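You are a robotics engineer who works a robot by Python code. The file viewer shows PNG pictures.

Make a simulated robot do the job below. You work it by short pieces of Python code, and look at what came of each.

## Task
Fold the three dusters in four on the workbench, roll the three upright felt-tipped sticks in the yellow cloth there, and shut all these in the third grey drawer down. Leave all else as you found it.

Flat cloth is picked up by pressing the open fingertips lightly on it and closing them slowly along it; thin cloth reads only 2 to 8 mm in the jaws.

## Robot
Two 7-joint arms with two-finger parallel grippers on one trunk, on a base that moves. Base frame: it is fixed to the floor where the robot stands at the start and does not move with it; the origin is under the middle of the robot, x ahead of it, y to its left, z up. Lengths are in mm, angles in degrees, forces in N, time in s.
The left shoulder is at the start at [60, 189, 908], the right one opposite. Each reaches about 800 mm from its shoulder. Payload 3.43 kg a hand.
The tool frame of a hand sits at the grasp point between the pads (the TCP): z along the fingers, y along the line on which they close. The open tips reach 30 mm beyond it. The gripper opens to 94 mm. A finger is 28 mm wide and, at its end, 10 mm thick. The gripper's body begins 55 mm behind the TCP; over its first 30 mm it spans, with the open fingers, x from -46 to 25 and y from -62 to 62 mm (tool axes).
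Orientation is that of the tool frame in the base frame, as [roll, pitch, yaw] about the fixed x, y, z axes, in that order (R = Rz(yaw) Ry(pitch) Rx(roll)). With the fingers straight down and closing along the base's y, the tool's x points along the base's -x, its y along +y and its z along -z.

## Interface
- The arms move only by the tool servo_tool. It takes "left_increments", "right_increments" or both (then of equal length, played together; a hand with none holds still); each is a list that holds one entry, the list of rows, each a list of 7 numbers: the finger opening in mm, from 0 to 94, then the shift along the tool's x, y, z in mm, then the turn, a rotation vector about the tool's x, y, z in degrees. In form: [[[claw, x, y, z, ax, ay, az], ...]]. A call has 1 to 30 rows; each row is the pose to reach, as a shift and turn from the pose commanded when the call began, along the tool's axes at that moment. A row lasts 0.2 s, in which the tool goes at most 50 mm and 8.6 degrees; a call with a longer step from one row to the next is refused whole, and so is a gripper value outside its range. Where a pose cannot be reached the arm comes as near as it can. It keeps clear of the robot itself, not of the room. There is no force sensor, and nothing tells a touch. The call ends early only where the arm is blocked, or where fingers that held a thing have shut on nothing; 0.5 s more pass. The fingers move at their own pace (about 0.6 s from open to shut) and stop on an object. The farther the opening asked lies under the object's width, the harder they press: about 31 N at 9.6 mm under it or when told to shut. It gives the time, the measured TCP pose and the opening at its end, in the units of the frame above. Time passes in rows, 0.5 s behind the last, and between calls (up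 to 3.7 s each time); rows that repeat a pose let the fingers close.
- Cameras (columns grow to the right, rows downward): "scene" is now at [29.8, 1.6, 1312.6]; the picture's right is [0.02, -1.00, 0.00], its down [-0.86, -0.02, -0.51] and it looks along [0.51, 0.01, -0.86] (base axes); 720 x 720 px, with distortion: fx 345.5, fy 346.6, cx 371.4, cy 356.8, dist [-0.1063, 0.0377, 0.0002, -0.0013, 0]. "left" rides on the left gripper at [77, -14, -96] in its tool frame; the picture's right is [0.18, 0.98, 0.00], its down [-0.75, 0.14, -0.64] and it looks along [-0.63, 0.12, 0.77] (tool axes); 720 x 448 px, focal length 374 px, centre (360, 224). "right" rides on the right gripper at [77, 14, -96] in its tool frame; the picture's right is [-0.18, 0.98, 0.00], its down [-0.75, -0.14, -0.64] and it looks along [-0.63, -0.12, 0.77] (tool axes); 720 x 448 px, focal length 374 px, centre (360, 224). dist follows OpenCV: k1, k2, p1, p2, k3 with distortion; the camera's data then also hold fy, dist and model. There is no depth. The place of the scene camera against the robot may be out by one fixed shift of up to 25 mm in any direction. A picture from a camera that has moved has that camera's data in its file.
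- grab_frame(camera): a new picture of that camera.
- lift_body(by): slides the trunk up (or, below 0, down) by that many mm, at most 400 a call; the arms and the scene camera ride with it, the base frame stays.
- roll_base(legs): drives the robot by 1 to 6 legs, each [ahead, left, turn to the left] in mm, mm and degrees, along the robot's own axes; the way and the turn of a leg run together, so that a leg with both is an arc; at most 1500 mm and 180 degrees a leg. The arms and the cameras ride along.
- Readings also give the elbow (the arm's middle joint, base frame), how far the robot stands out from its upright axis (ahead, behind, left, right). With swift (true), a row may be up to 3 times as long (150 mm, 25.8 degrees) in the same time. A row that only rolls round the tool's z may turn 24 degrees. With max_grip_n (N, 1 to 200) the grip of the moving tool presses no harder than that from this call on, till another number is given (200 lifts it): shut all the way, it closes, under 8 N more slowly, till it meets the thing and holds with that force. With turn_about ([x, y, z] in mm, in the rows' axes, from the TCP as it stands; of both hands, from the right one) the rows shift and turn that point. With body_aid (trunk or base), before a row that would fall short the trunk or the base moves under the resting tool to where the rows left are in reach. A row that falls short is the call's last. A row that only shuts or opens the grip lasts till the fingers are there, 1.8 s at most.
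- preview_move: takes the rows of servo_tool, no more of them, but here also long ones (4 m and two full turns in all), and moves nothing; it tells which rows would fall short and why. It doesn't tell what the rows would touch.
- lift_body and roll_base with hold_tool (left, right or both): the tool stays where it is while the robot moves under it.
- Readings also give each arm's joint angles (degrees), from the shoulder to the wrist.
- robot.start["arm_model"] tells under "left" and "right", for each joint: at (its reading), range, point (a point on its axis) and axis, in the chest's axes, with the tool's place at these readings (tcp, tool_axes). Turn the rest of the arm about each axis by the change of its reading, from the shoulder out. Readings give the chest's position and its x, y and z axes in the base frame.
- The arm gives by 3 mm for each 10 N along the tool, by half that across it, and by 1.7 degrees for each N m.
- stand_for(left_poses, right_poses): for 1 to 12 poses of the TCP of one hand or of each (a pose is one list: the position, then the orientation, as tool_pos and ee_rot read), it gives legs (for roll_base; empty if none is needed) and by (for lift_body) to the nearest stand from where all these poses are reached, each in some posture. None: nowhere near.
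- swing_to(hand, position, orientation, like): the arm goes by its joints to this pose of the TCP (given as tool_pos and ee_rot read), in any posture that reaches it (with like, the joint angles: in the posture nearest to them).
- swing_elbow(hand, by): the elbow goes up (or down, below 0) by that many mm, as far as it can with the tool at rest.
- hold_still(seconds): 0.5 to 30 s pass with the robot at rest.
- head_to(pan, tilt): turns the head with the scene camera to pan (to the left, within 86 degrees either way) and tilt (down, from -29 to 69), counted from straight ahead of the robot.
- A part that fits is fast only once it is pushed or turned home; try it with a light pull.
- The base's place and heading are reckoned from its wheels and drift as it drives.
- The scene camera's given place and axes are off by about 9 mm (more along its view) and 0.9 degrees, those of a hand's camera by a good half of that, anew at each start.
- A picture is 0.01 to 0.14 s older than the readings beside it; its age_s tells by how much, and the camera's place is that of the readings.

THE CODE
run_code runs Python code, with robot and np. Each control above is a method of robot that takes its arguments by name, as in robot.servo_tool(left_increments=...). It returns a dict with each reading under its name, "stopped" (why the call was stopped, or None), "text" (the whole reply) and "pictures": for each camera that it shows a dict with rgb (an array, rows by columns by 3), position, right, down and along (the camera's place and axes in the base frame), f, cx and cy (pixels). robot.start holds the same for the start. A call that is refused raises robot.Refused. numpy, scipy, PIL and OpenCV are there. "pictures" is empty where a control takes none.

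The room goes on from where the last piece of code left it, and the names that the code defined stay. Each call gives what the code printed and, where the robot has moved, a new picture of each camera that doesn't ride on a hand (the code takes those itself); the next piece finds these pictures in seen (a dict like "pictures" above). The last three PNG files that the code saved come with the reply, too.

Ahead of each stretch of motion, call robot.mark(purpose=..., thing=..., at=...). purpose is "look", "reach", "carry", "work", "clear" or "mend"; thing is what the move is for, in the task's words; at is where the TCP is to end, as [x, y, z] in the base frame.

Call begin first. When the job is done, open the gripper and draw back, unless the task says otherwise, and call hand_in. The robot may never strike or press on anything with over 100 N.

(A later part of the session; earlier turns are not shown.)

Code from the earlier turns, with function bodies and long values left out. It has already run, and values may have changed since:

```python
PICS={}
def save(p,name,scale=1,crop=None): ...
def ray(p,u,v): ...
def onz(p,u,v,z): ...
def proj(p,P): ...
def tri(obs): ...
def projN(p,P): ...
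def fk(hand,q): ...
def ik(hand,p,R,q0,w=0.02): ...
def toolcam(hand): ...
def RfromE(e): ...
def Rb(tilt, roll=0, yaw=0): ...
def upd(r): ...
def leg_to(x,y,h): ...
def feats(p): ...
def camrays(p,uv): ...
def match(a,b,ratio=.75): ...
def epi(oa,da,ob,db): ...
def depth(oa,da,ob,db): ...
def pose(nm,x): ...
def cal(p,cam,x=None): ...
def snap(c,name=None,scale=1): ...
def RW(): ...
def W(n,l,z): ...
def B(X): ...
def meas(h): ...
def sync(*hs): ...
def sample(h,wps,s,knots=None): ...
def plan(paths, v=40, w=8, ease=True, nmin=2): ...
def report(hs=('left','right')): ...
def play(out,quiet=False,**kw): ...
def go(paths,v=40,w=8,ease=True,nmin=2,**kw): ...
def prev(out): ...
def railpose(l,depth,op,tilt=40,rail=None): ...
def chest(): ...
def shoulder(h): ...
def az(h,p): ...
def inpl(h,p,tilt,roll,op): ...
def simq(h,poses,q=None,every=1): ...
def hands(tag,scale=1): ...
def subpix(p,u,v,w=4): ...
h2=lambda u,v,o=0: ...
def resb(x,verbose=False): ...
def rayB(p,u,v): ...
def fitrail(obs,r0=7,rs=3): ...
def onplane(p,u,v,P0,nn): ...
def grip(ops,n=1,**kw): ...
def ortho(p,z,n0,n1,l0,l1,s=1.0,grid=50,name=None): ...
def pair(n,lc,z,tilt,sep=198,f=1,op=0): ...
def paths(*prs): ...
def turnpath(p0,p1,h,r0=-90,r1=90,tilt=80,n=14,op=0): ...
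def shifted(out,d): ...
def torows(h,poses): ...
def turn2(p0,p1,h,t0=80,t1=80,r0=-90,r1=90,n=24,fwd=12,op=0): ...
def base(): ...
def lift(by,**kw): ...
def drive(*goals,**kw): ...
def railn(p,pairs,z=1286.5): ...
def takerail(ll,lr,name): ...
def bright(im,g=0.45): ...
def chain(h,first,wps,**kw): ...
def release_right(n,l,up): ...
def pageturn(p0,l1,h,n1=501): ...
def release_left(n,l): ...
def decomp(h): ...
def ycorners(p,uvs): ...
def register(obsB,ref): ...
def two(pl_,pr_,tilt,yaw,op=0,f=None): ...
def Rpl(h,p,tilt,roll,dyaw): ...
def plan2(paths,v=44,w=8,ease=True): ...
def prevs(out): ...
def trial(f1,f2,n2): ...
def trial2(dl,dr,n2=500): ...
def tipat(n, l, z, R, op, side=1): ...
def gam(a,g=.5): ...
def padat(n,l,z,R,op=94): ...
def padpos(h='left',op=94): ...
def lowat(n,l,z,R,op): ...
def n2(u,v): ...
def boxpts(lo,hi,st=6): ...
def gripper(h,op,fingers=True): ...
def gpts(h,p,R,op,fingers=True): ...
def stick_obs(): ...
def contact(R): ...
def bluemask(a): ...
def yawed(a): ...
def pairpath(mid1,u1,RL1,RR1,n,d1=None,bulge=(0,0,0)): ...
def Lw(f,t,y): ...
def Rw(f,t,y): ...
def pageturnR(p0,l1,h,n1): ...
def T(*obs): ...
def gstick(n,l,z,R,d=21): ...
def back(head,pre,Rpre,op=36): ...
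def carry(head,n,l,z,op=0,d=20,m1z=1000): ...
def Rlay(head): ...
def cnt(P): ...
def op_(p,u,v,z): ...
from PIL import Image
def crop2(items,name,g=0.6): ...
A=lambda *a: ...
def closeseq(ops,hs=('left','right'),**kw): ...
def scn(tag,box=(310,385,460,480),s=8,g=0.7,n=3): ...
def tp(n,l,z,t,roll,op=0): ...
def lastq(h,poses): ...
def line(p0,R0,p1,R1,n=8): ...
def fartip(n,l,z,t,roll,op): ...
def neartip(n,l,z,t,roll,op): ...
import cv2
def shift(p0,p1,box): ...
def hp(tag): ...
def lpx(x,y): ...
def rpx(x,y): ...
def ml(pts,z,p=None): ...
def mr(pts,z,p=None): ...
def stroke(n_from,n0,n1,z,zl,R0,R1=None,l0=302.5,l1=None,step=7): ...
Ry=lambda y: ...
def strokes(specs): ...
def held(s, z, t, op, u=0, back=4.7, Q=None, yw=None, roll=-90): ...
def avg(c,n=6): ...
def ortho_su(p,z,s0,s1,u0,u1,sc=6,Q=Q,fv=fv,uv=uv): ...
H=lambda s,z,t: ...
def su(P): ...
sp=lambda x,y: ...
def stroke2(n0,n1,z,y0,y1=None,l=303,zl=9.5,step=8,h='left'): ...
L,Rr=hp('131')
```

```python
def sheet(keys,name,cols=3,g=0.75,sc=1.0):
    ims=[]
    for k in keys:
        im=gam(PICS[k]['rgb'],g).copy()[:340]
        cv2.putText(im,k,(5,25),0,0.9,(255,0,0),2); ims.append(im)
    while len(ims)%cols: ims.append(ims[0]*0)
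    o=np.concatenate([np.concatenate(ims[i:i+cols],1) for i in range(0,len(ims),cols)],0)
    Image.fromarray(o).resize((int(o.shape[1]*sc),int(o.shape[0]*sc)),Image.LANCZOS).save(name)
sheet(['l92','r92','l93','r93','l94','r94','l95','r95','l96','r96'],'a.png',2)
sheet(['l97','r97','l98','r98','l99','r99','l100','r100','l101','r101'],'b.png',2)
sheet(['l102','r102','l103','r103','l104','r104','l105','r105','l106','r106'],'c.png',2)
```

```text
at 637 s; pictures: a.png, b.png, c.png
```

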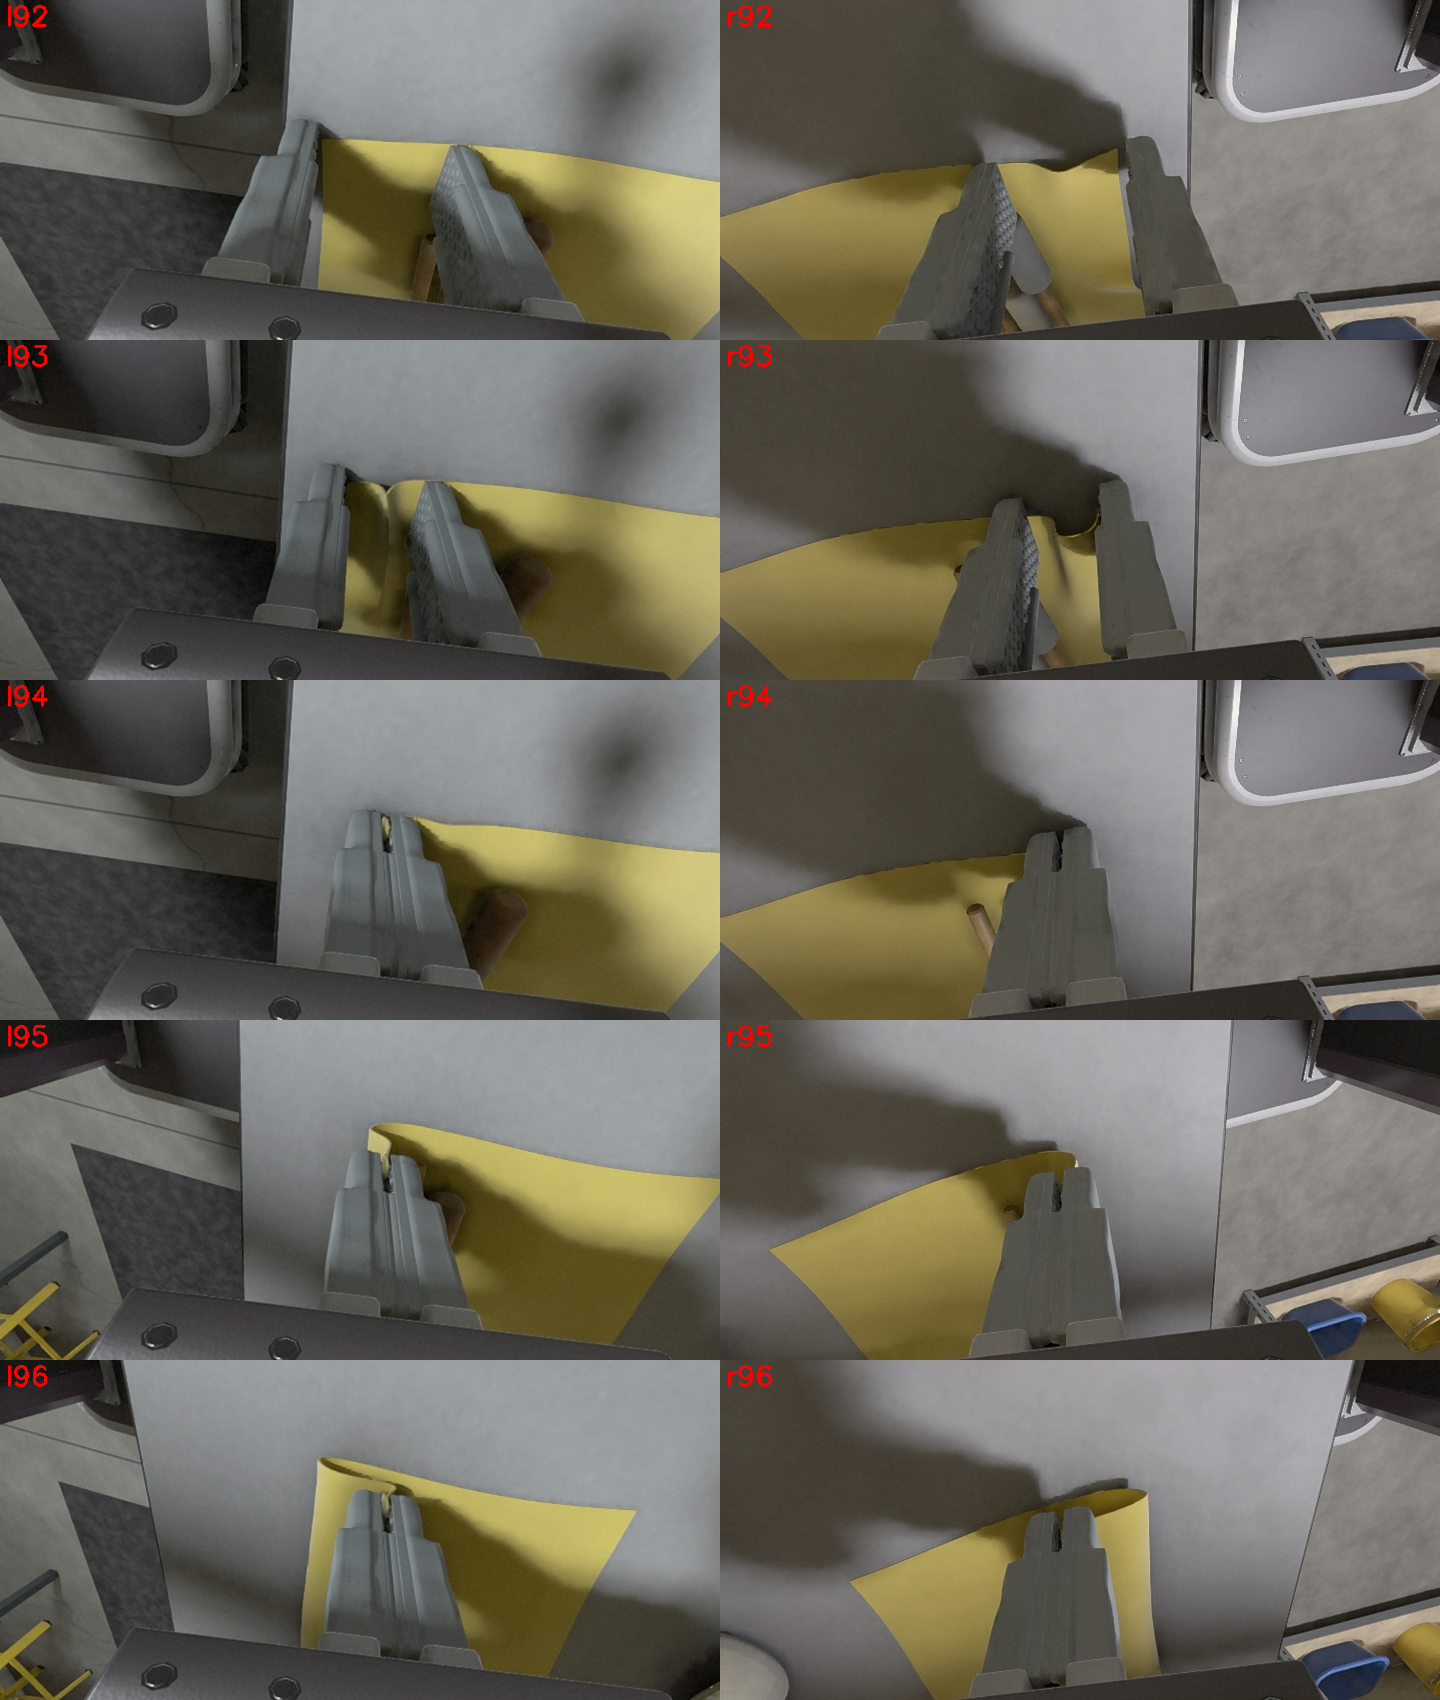

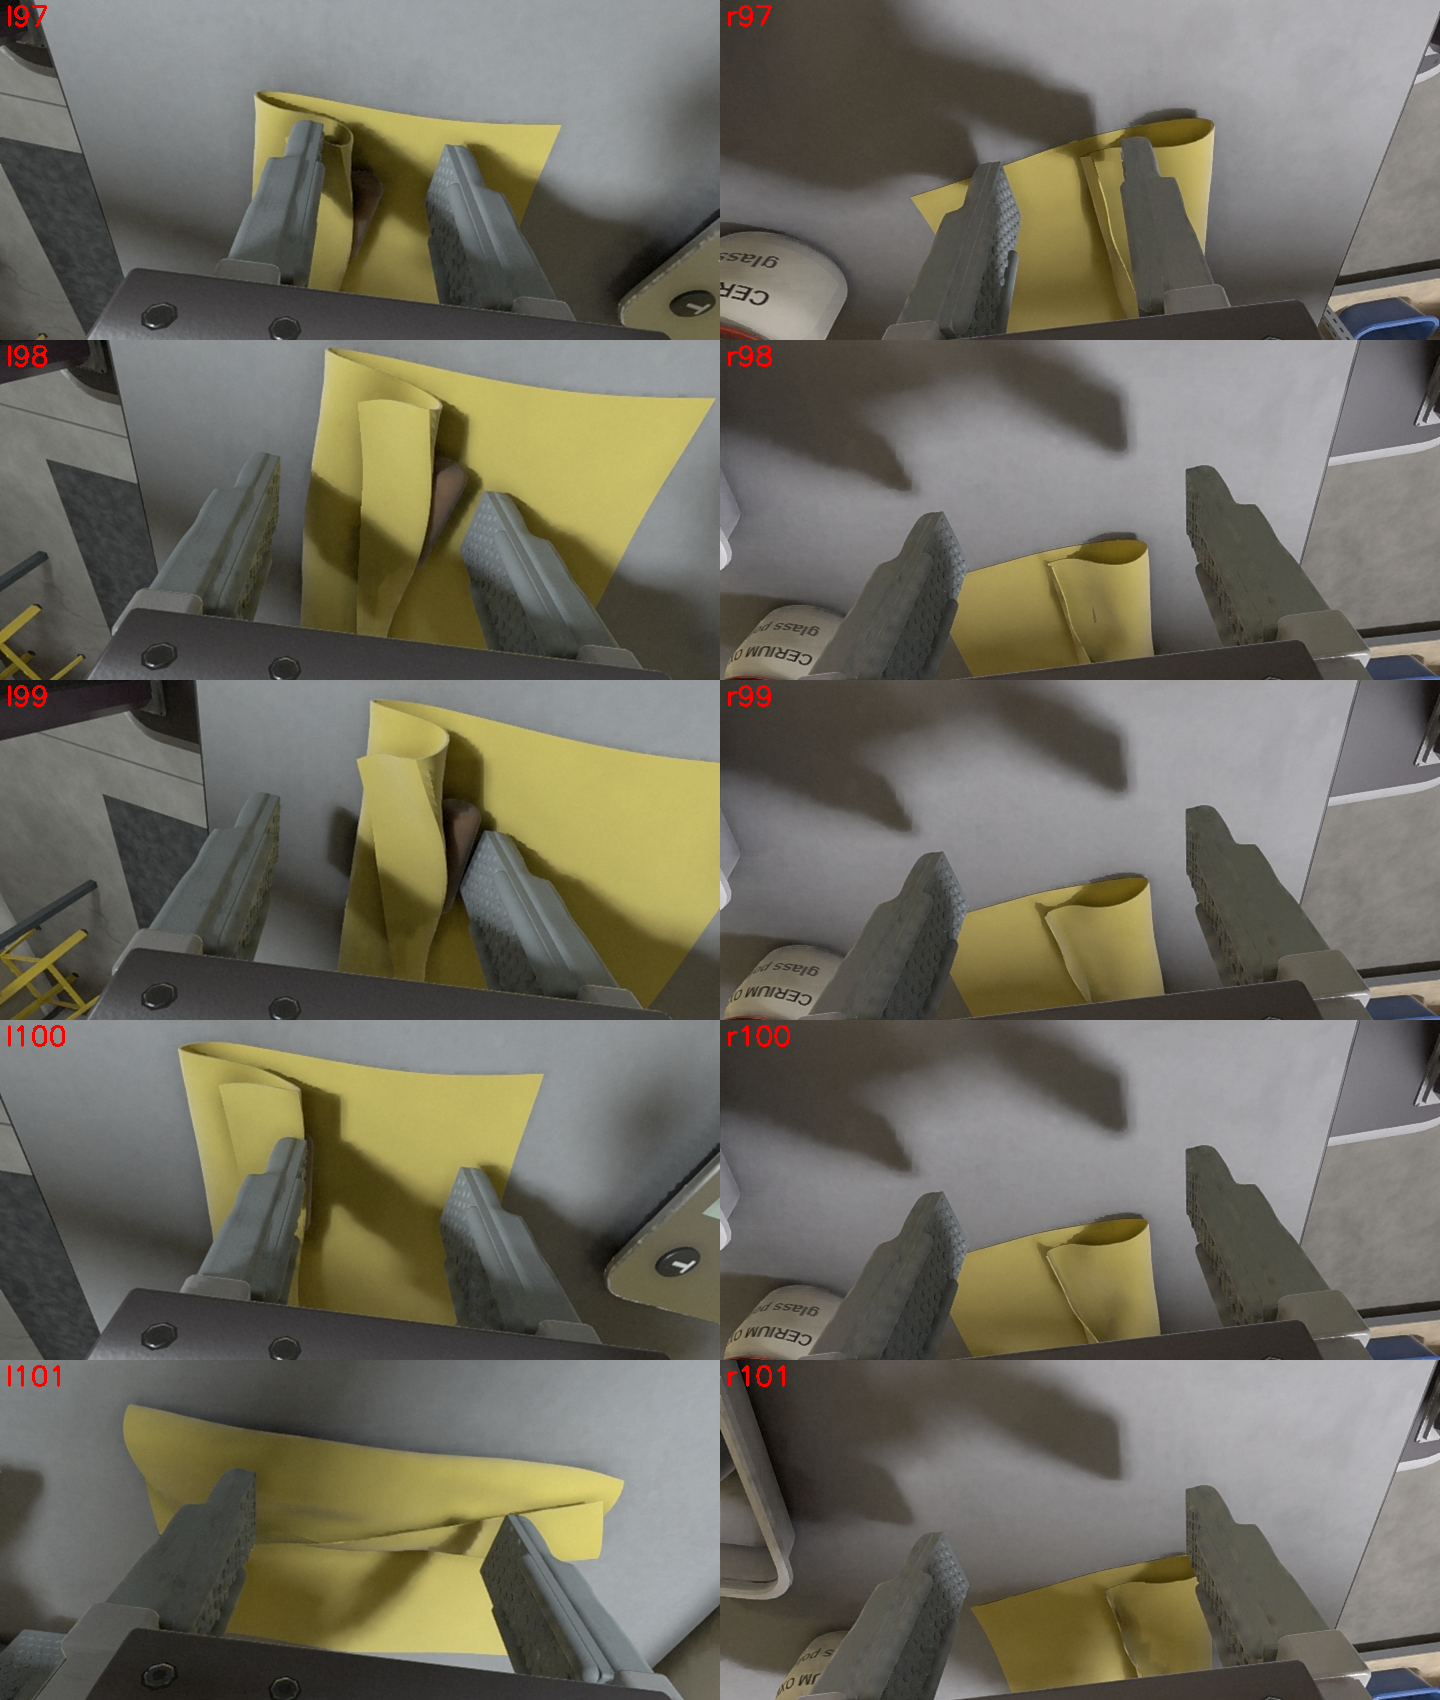

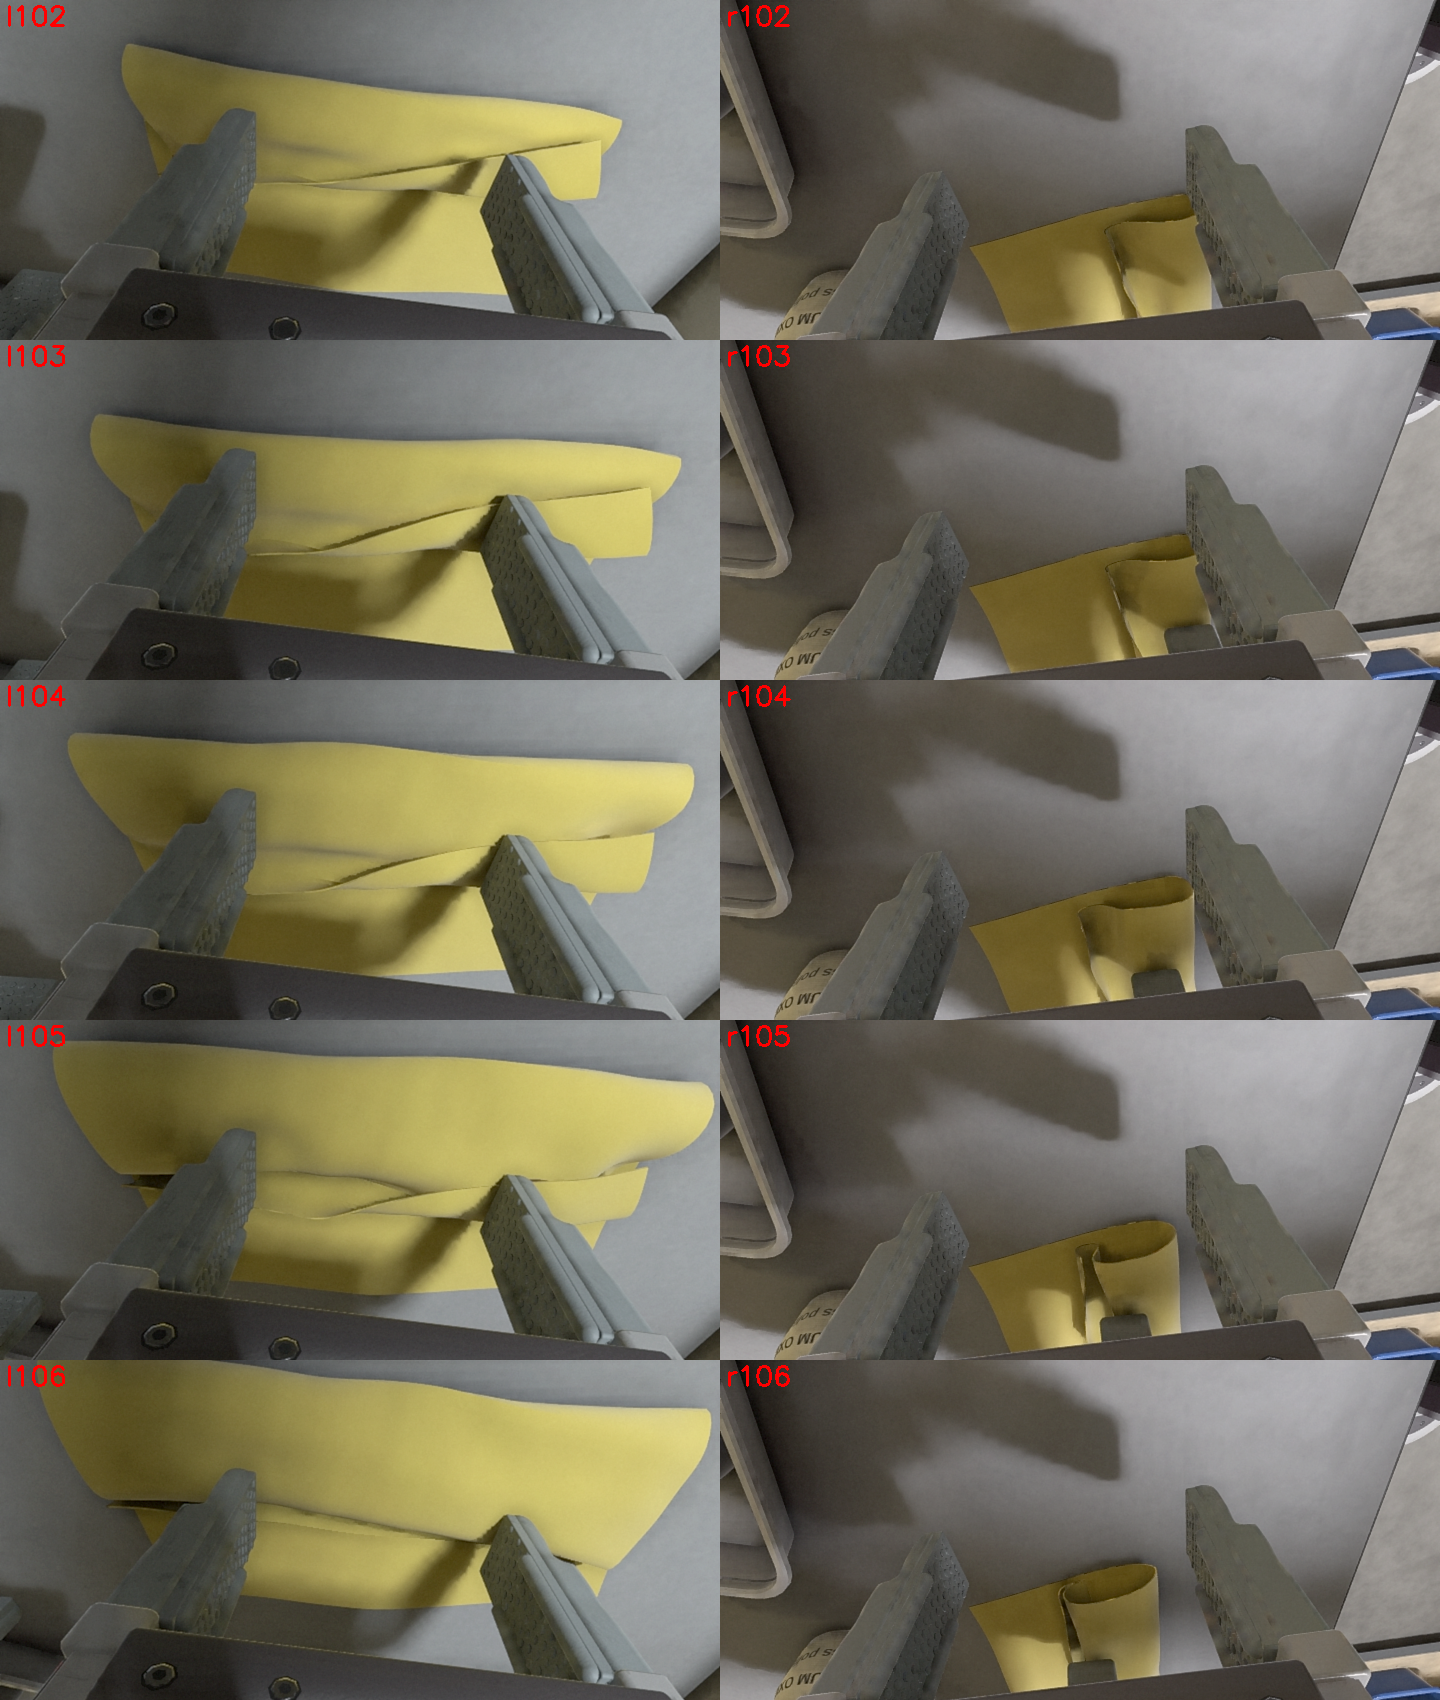

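```python
robot.mark(purpose='work',thing='yellow cloth roll (roll it back to tighten)',at=W(599,303,846).tolist())
play(stroke2(635,599,846,-13,-11))
L,Rr=hp('132')
```

```text
rows 10 t 639.1
left [599.6 303.8 848.7] err(tool) [-0.4  0.9 -2.7] rot [ 0.1 -0.3  0.2] open 91.6 q [-21.4, 57.0, 27.2, 83.1, -0.1, 12.2, 10.5]
at 640 s; pictures: scene, c.png
```

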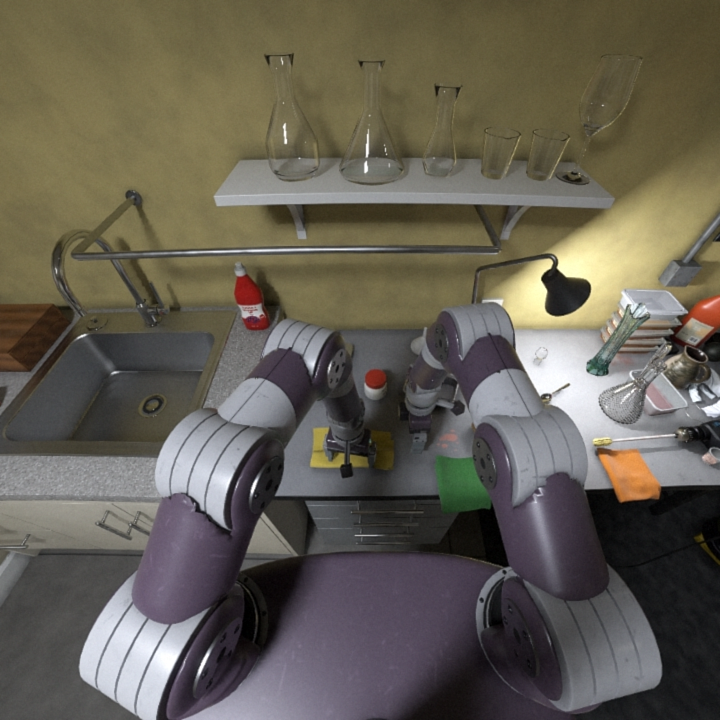

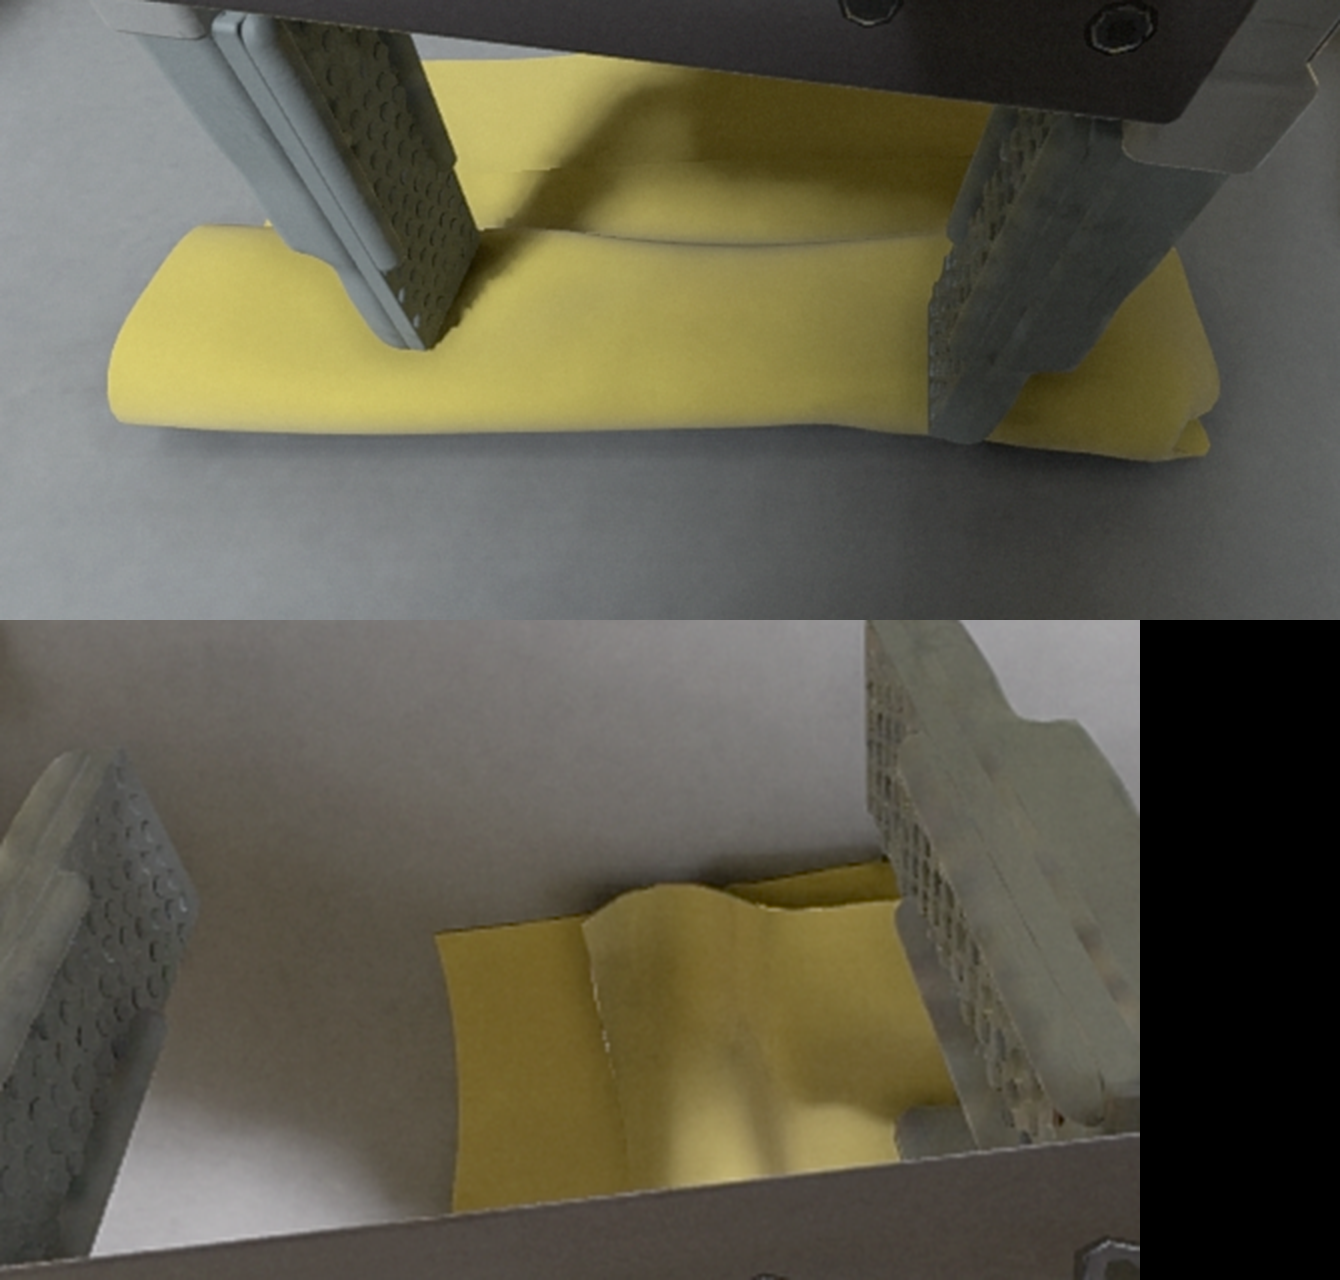

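```python
print('rear',np.round(ml([(115,418),(400,433),(660,428),(830,424),(930,435),(1200,457)],810)))
print('front',np.round(ml([(200,227),(480,229),(610,237),(700,244),(800,244),(925,233)],818)))
print('edge',np.round(ml([(520,171),(700,162),(960,157)],806)))
print(np.round(mr([(585,920),(630,1185),(438,935),(455,1210),(730,888),(770,1160)],806)))
crop2([(Rr,(320,200,520,330),7)],'c.png',0.6)
p=scn('132',box=(300,400,410,480),s=10)
```

```text
rear [[588. 415. 810.]
 [584. 360. 810.]
 [585. 310. 810.]
 [585. 277. 810.]
 [583. 258. 810.]
 [578. 207. 810.]]
front [[629. 412. 818.]
 [628. 351. 818.]
 [626. 322. 818.]
 [624. 302. 818.]
 [624. 280. 818.]
 [626. 252. 818.]]
edge [[657. 348. 806.]
 [660. 302. 806.]
 [662. 233. 806.]]
[[661. 199. 806.]
 [664. 285. 806.]
 [689. 197. 806.]
 [707. 286. 806.]
 [633. 196. 806.]
 [631. 282. 806.]]
at 640 s; pictures: c.png, sc.png
```

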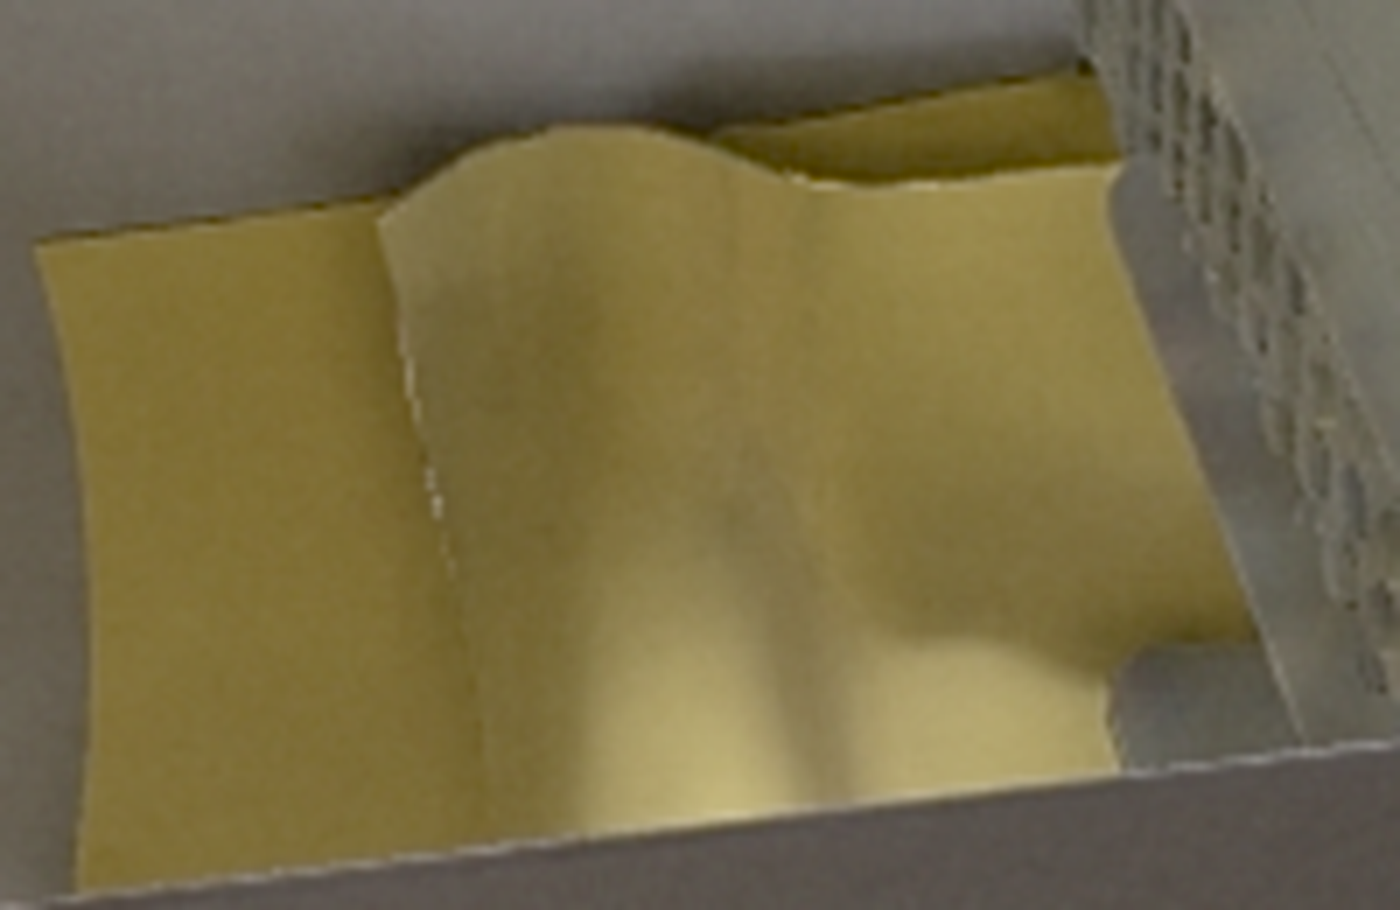

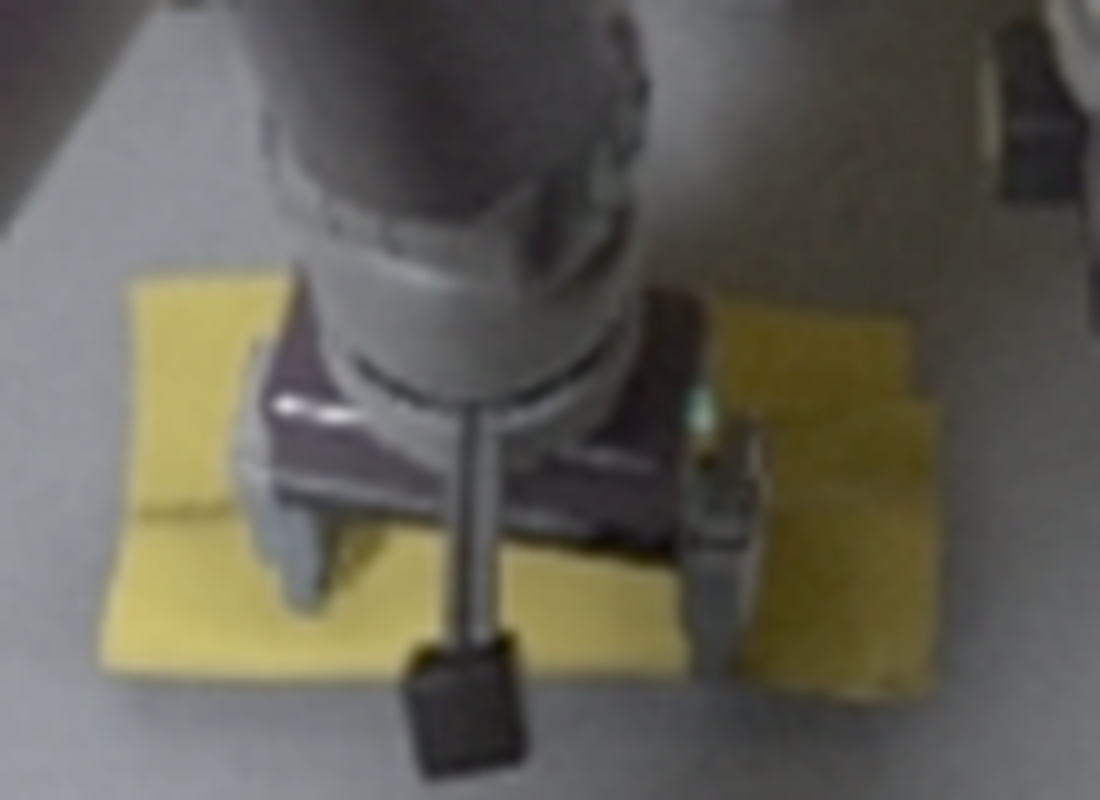

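```python
robot.mark(purpose='work',thing='yellow cloth roll (roll it back to tighten)',at=W(577,303,846).tolist())
o=stroke2(614,577,846,-12.5,-11)
simq('left',o['left'],every=4)
play(o)
L,Rr=hp('133')
```

```text
left 0 [599. 303. 854.] [-21  57  27  83   0  13  11] 0.0
left 4 [614. 303. 846.] [-21  60  25  79   0  16   8] 0.0
left 8 [584. 303. 846.] [-22  57  28  85   0  10  11] 0.0
left 9 [577. 303. 846.] [-23  56  29  86   0   9  12] 0.0
rows 10 t 642.4
left [577.2 303.8 848.6] err(tool) [ 0.   0.8 -2.6] rot [ 0.  -0.5  0.1] open 91.6 q [-22.7, 54.5, 29.9, 86.8, -0.9, 8.3, 12.7]
at 644 s; pictures: scene, c.png
```

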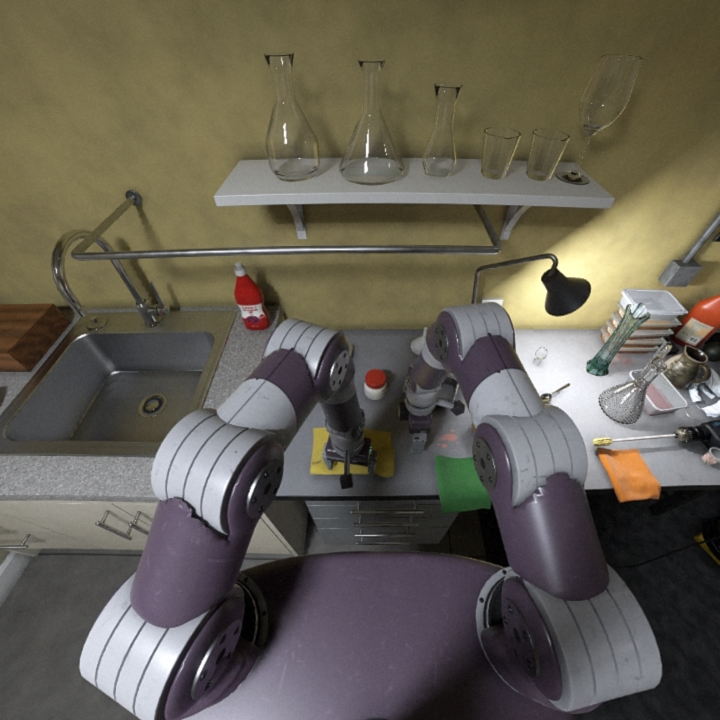

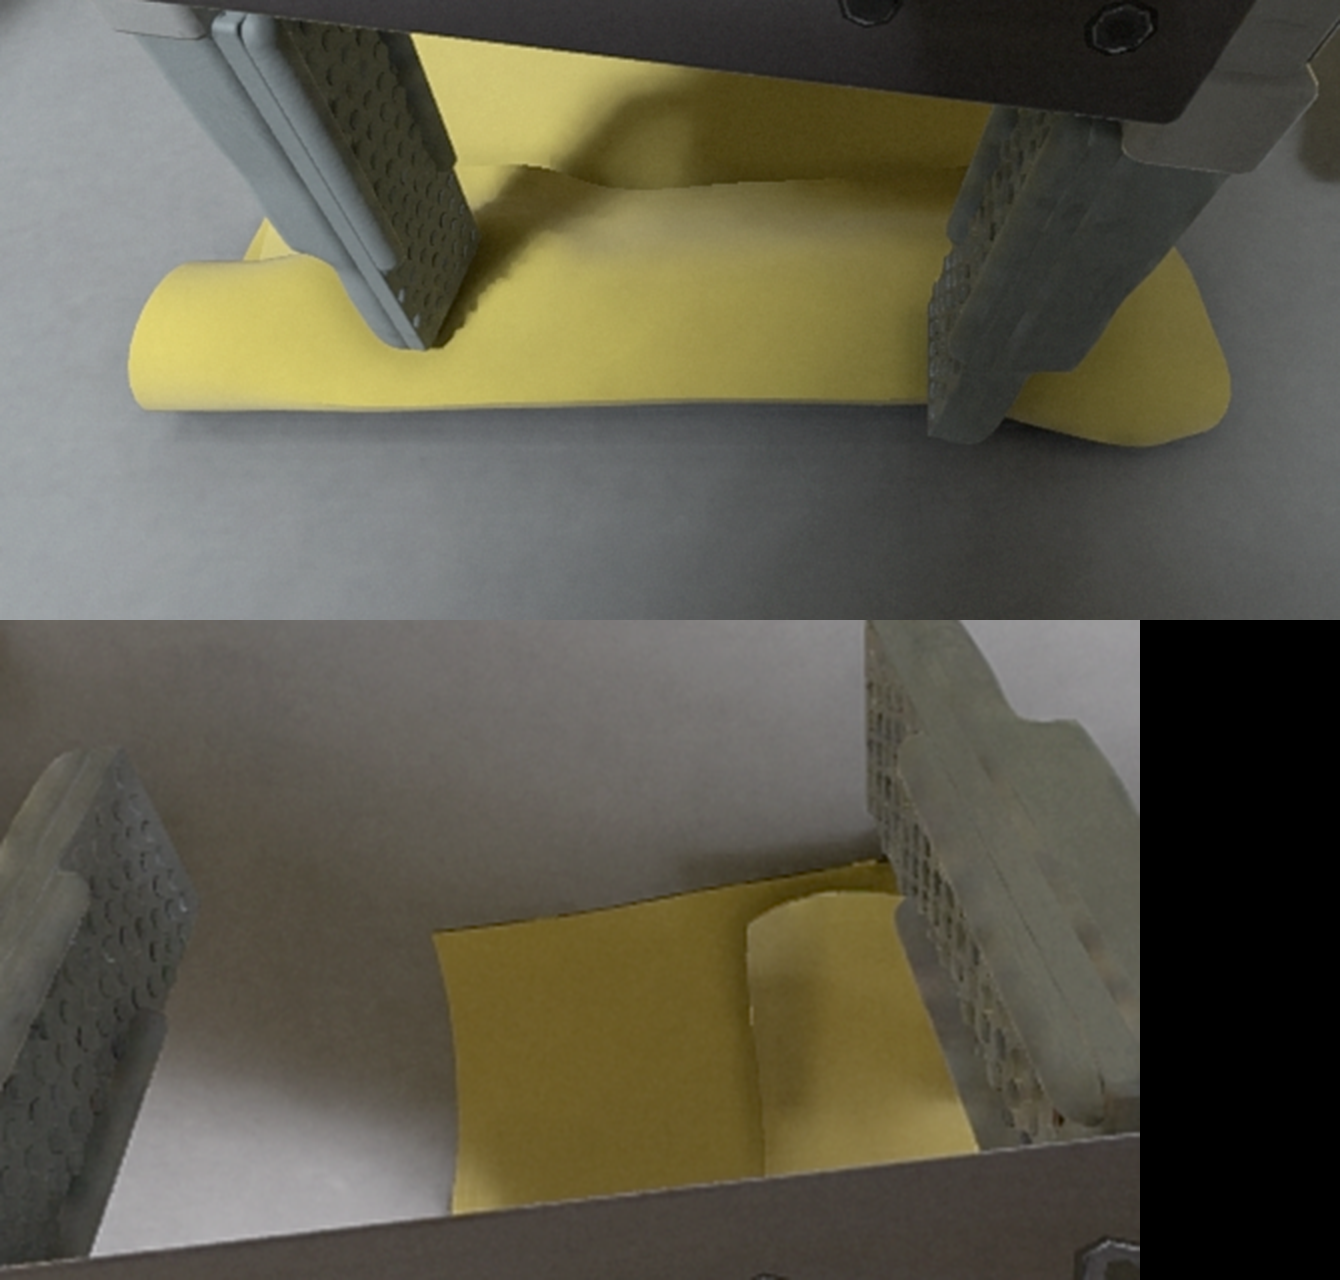

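```python
print('rear',np.round(ml([(142,407),(400,410),(660,403),(830,402),(930,405),(1150,445)],810)))
print('front',np.round(ml([(180,263),(290,257),(610,245),(700,245),(800,244),(925,233)],818)))
print('edge',np.round(ml([(265,225),(460,165),(530,166),(620,189),(700,185),(830,178),(960,167)],806)))
print(np.round(mr([(750,925),(752,1020),(765,1170),(435,935),(455,1210)],806)))
crop2([(L,(50,20,720,330),2)],'c.png',1.2)
p=scn('133',box=(300,410,410,490),s=10)
```

```text
rear [[568. 411. 810.]
 [567. 361. 810.]
 [568. 310. 810.]
 [568. 276. 810.]
 [567. 256. 810.]
 [558. 216. 810.]]
front [[597. 412. 818.]
 [598. 390. 818.]
 [601. 322. 818.]
 [601. 302. 818.]
 [601. 280. 818.]
 [604. 252. 818.]]
edge [[617. 407. 806.]
 [637. 364. 806.]
 [636. 346. 806.]
 [628. 322. 806.]
 [630. 302. 806.]
 [632. 268. 806.]
 [636. 234. 806.]]
[[630. 206. 806.]
 [631. 233. 806.]
 [632. 285. 806.]
 [689. 197. 806.]
 [707. 286. 806.]]
at 649 s; pictures: c.png, sc.png
```

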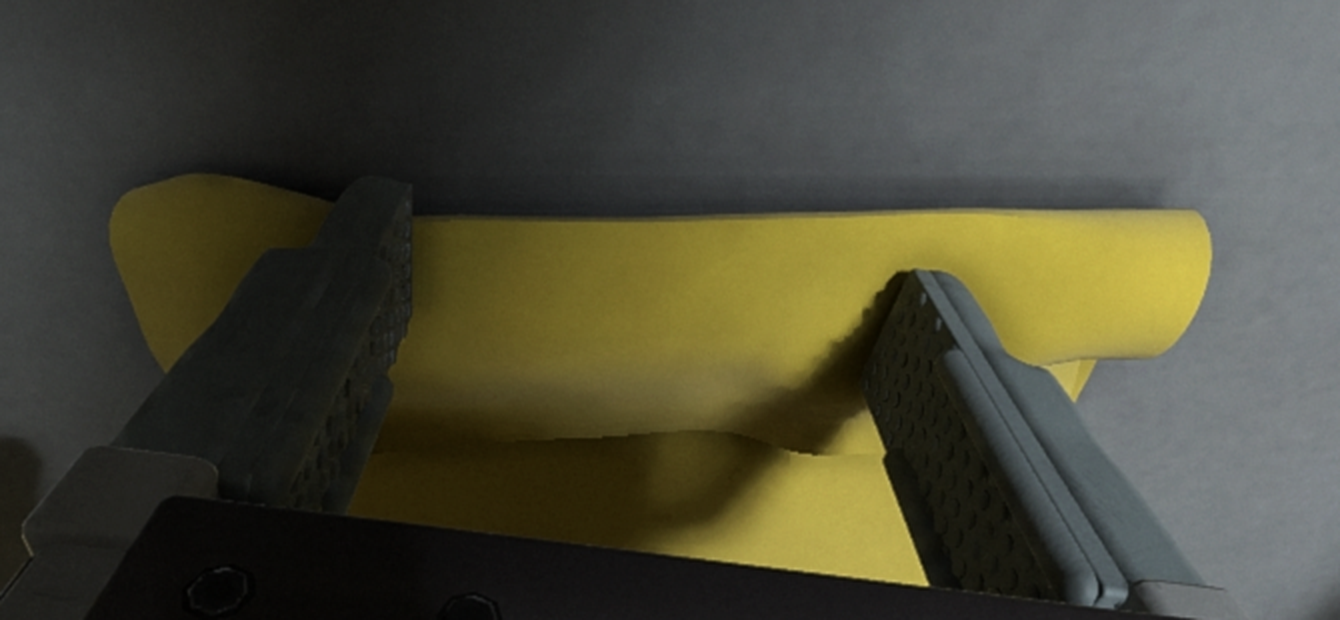

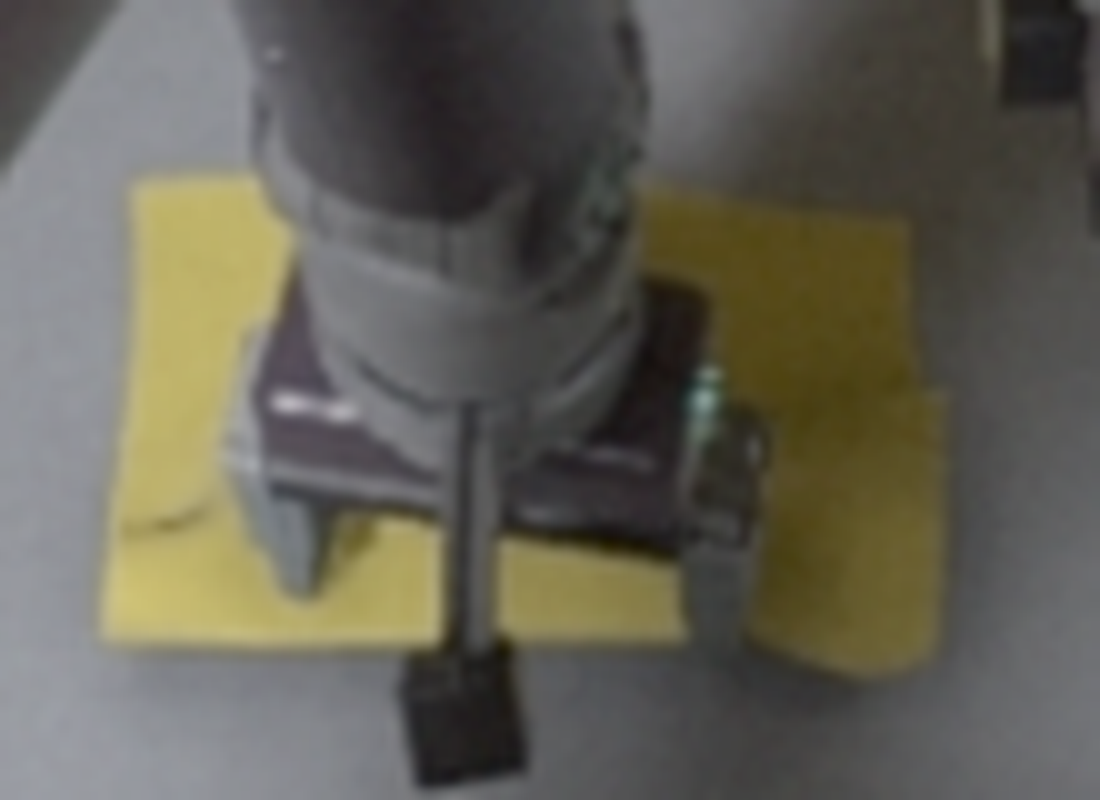

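```python
robot.mark(purpose='work',thing='yellow cloth roll (roll it back to tighten)',at=W(568,303,846).tolist())
o=stroke2(594,568,846,-11.5,-11.5)
play(o)
L,Rr=hp('134')
```

```text
rows 9 t 650.8
left [568.4 304.1 848.7] err(tool) [-0.1  1.2 -2.7] rot [ 0.  -0.3  0.1] open 91.6 q [-23.2, 53.6, 30.9, 88.0, -0.9, 7.2, 12.7]
at 651 s; pictures: scene, c.png
```

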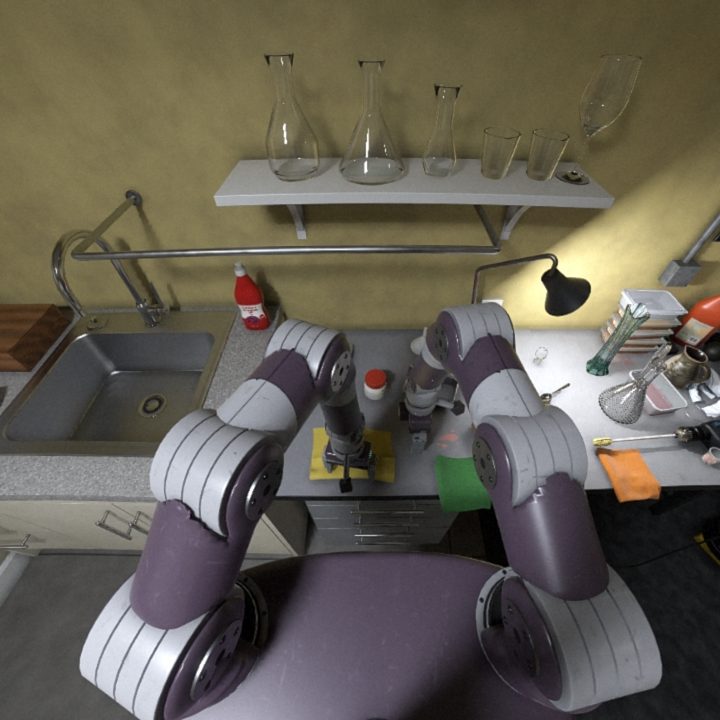

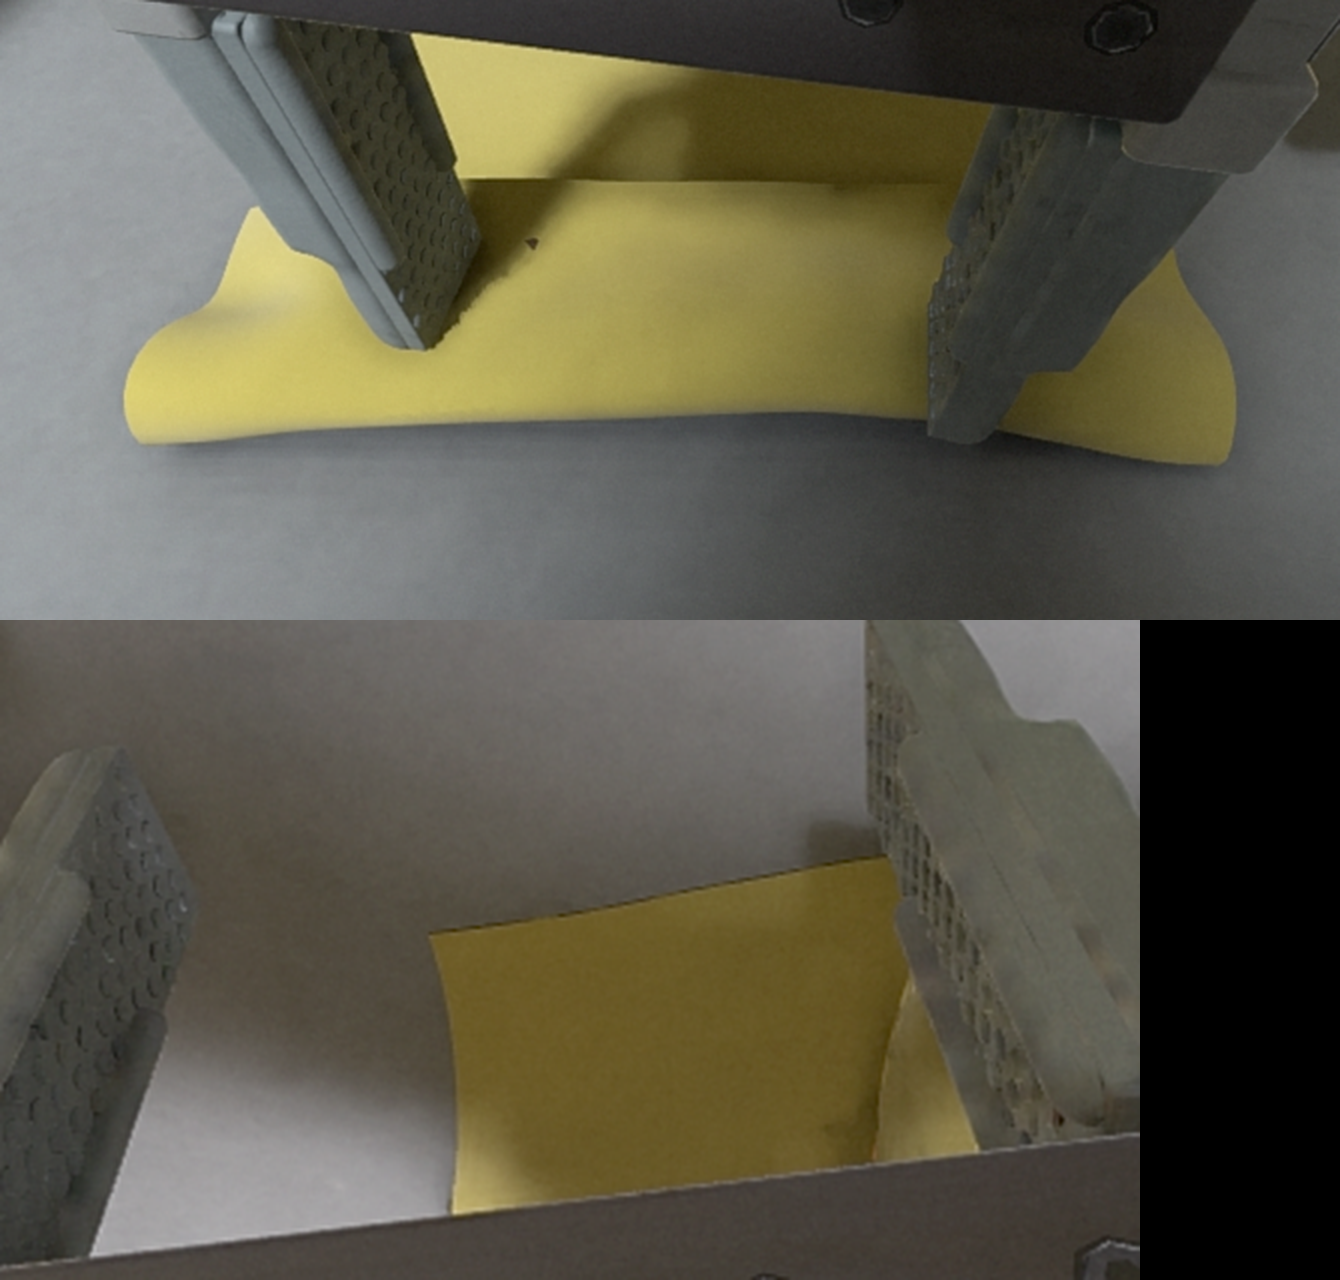

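```python
print('rear',np.round(ml([(142,440),(400,424),(660,415),(830,412),(930,420),(1215,463)],810)))
for z in (806,812,818,823):
    print(z,'edge',np.round(ml([(252,209),(465,179),(530,179),(620,181),(700,182),(830,184),(945,183)],z))[:,:2].tolist())
    print('   R',np.round(mr([(910,980),(885,1050),(878,1110),(873,1160)],z))[:,:2].tolist())
print('brown',np.round(ml([(532,243)],822)))
p=scn('134',box=(300,410,410,490),s=10)
```

```text
rear [[554. 408. 810.]
 [556. 360. 810.]
 [557. 310. 810.]
 [557. 277. 810.]
 [555. 257. 810.]
 [545. 205. 810.]]
806 edge [[614.0, 412.0], [624.0, 362.0], [624.0, 345.0], [623.0, 322.0], [622.0, 302.0], [621.0, 268.0], [621.0, 239.0]]
   R [[600.0, 228.0], [604.0, 248.0], [606.0, 268.0], [607.0, 286.0]]
812 edge [[609.0, 407.0], [618.0, 359.0], [618.0, 344.0], [617.0, 321.0], [617.0, 302.0], [616.0, 270.0], [616.0, 241.0]]
   R [[601.0, 221.0], [606.0, 241.0], [607.0, 260.0], [608.0, 278.0]]
818 edge [[604.0, 403.0], [613.0, 357.0], [612.0, 342.0], [612.0, 320.0], [611.0, 302.0], [610.0, 271.0], [610.0, 244.0]]
   R [[603.0, 215.0], [607.0, 233.0], [609.0, 252.0], [610.0, 269.0]]
823 edge [[600.0, 399.0], [608.0, 355.0], [608.0, 340.0], [607.0, 320.0], [606.0, 302.0], [606.0, 272.0], [605.0, 246.0]]
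   R [[604.0, 209.0], [609.0, 228.0], [610.0, 245.0], [611.0, 262.0]]
brown [[590. 338. 822.]]
at 651 s; pictures: sc.png
```

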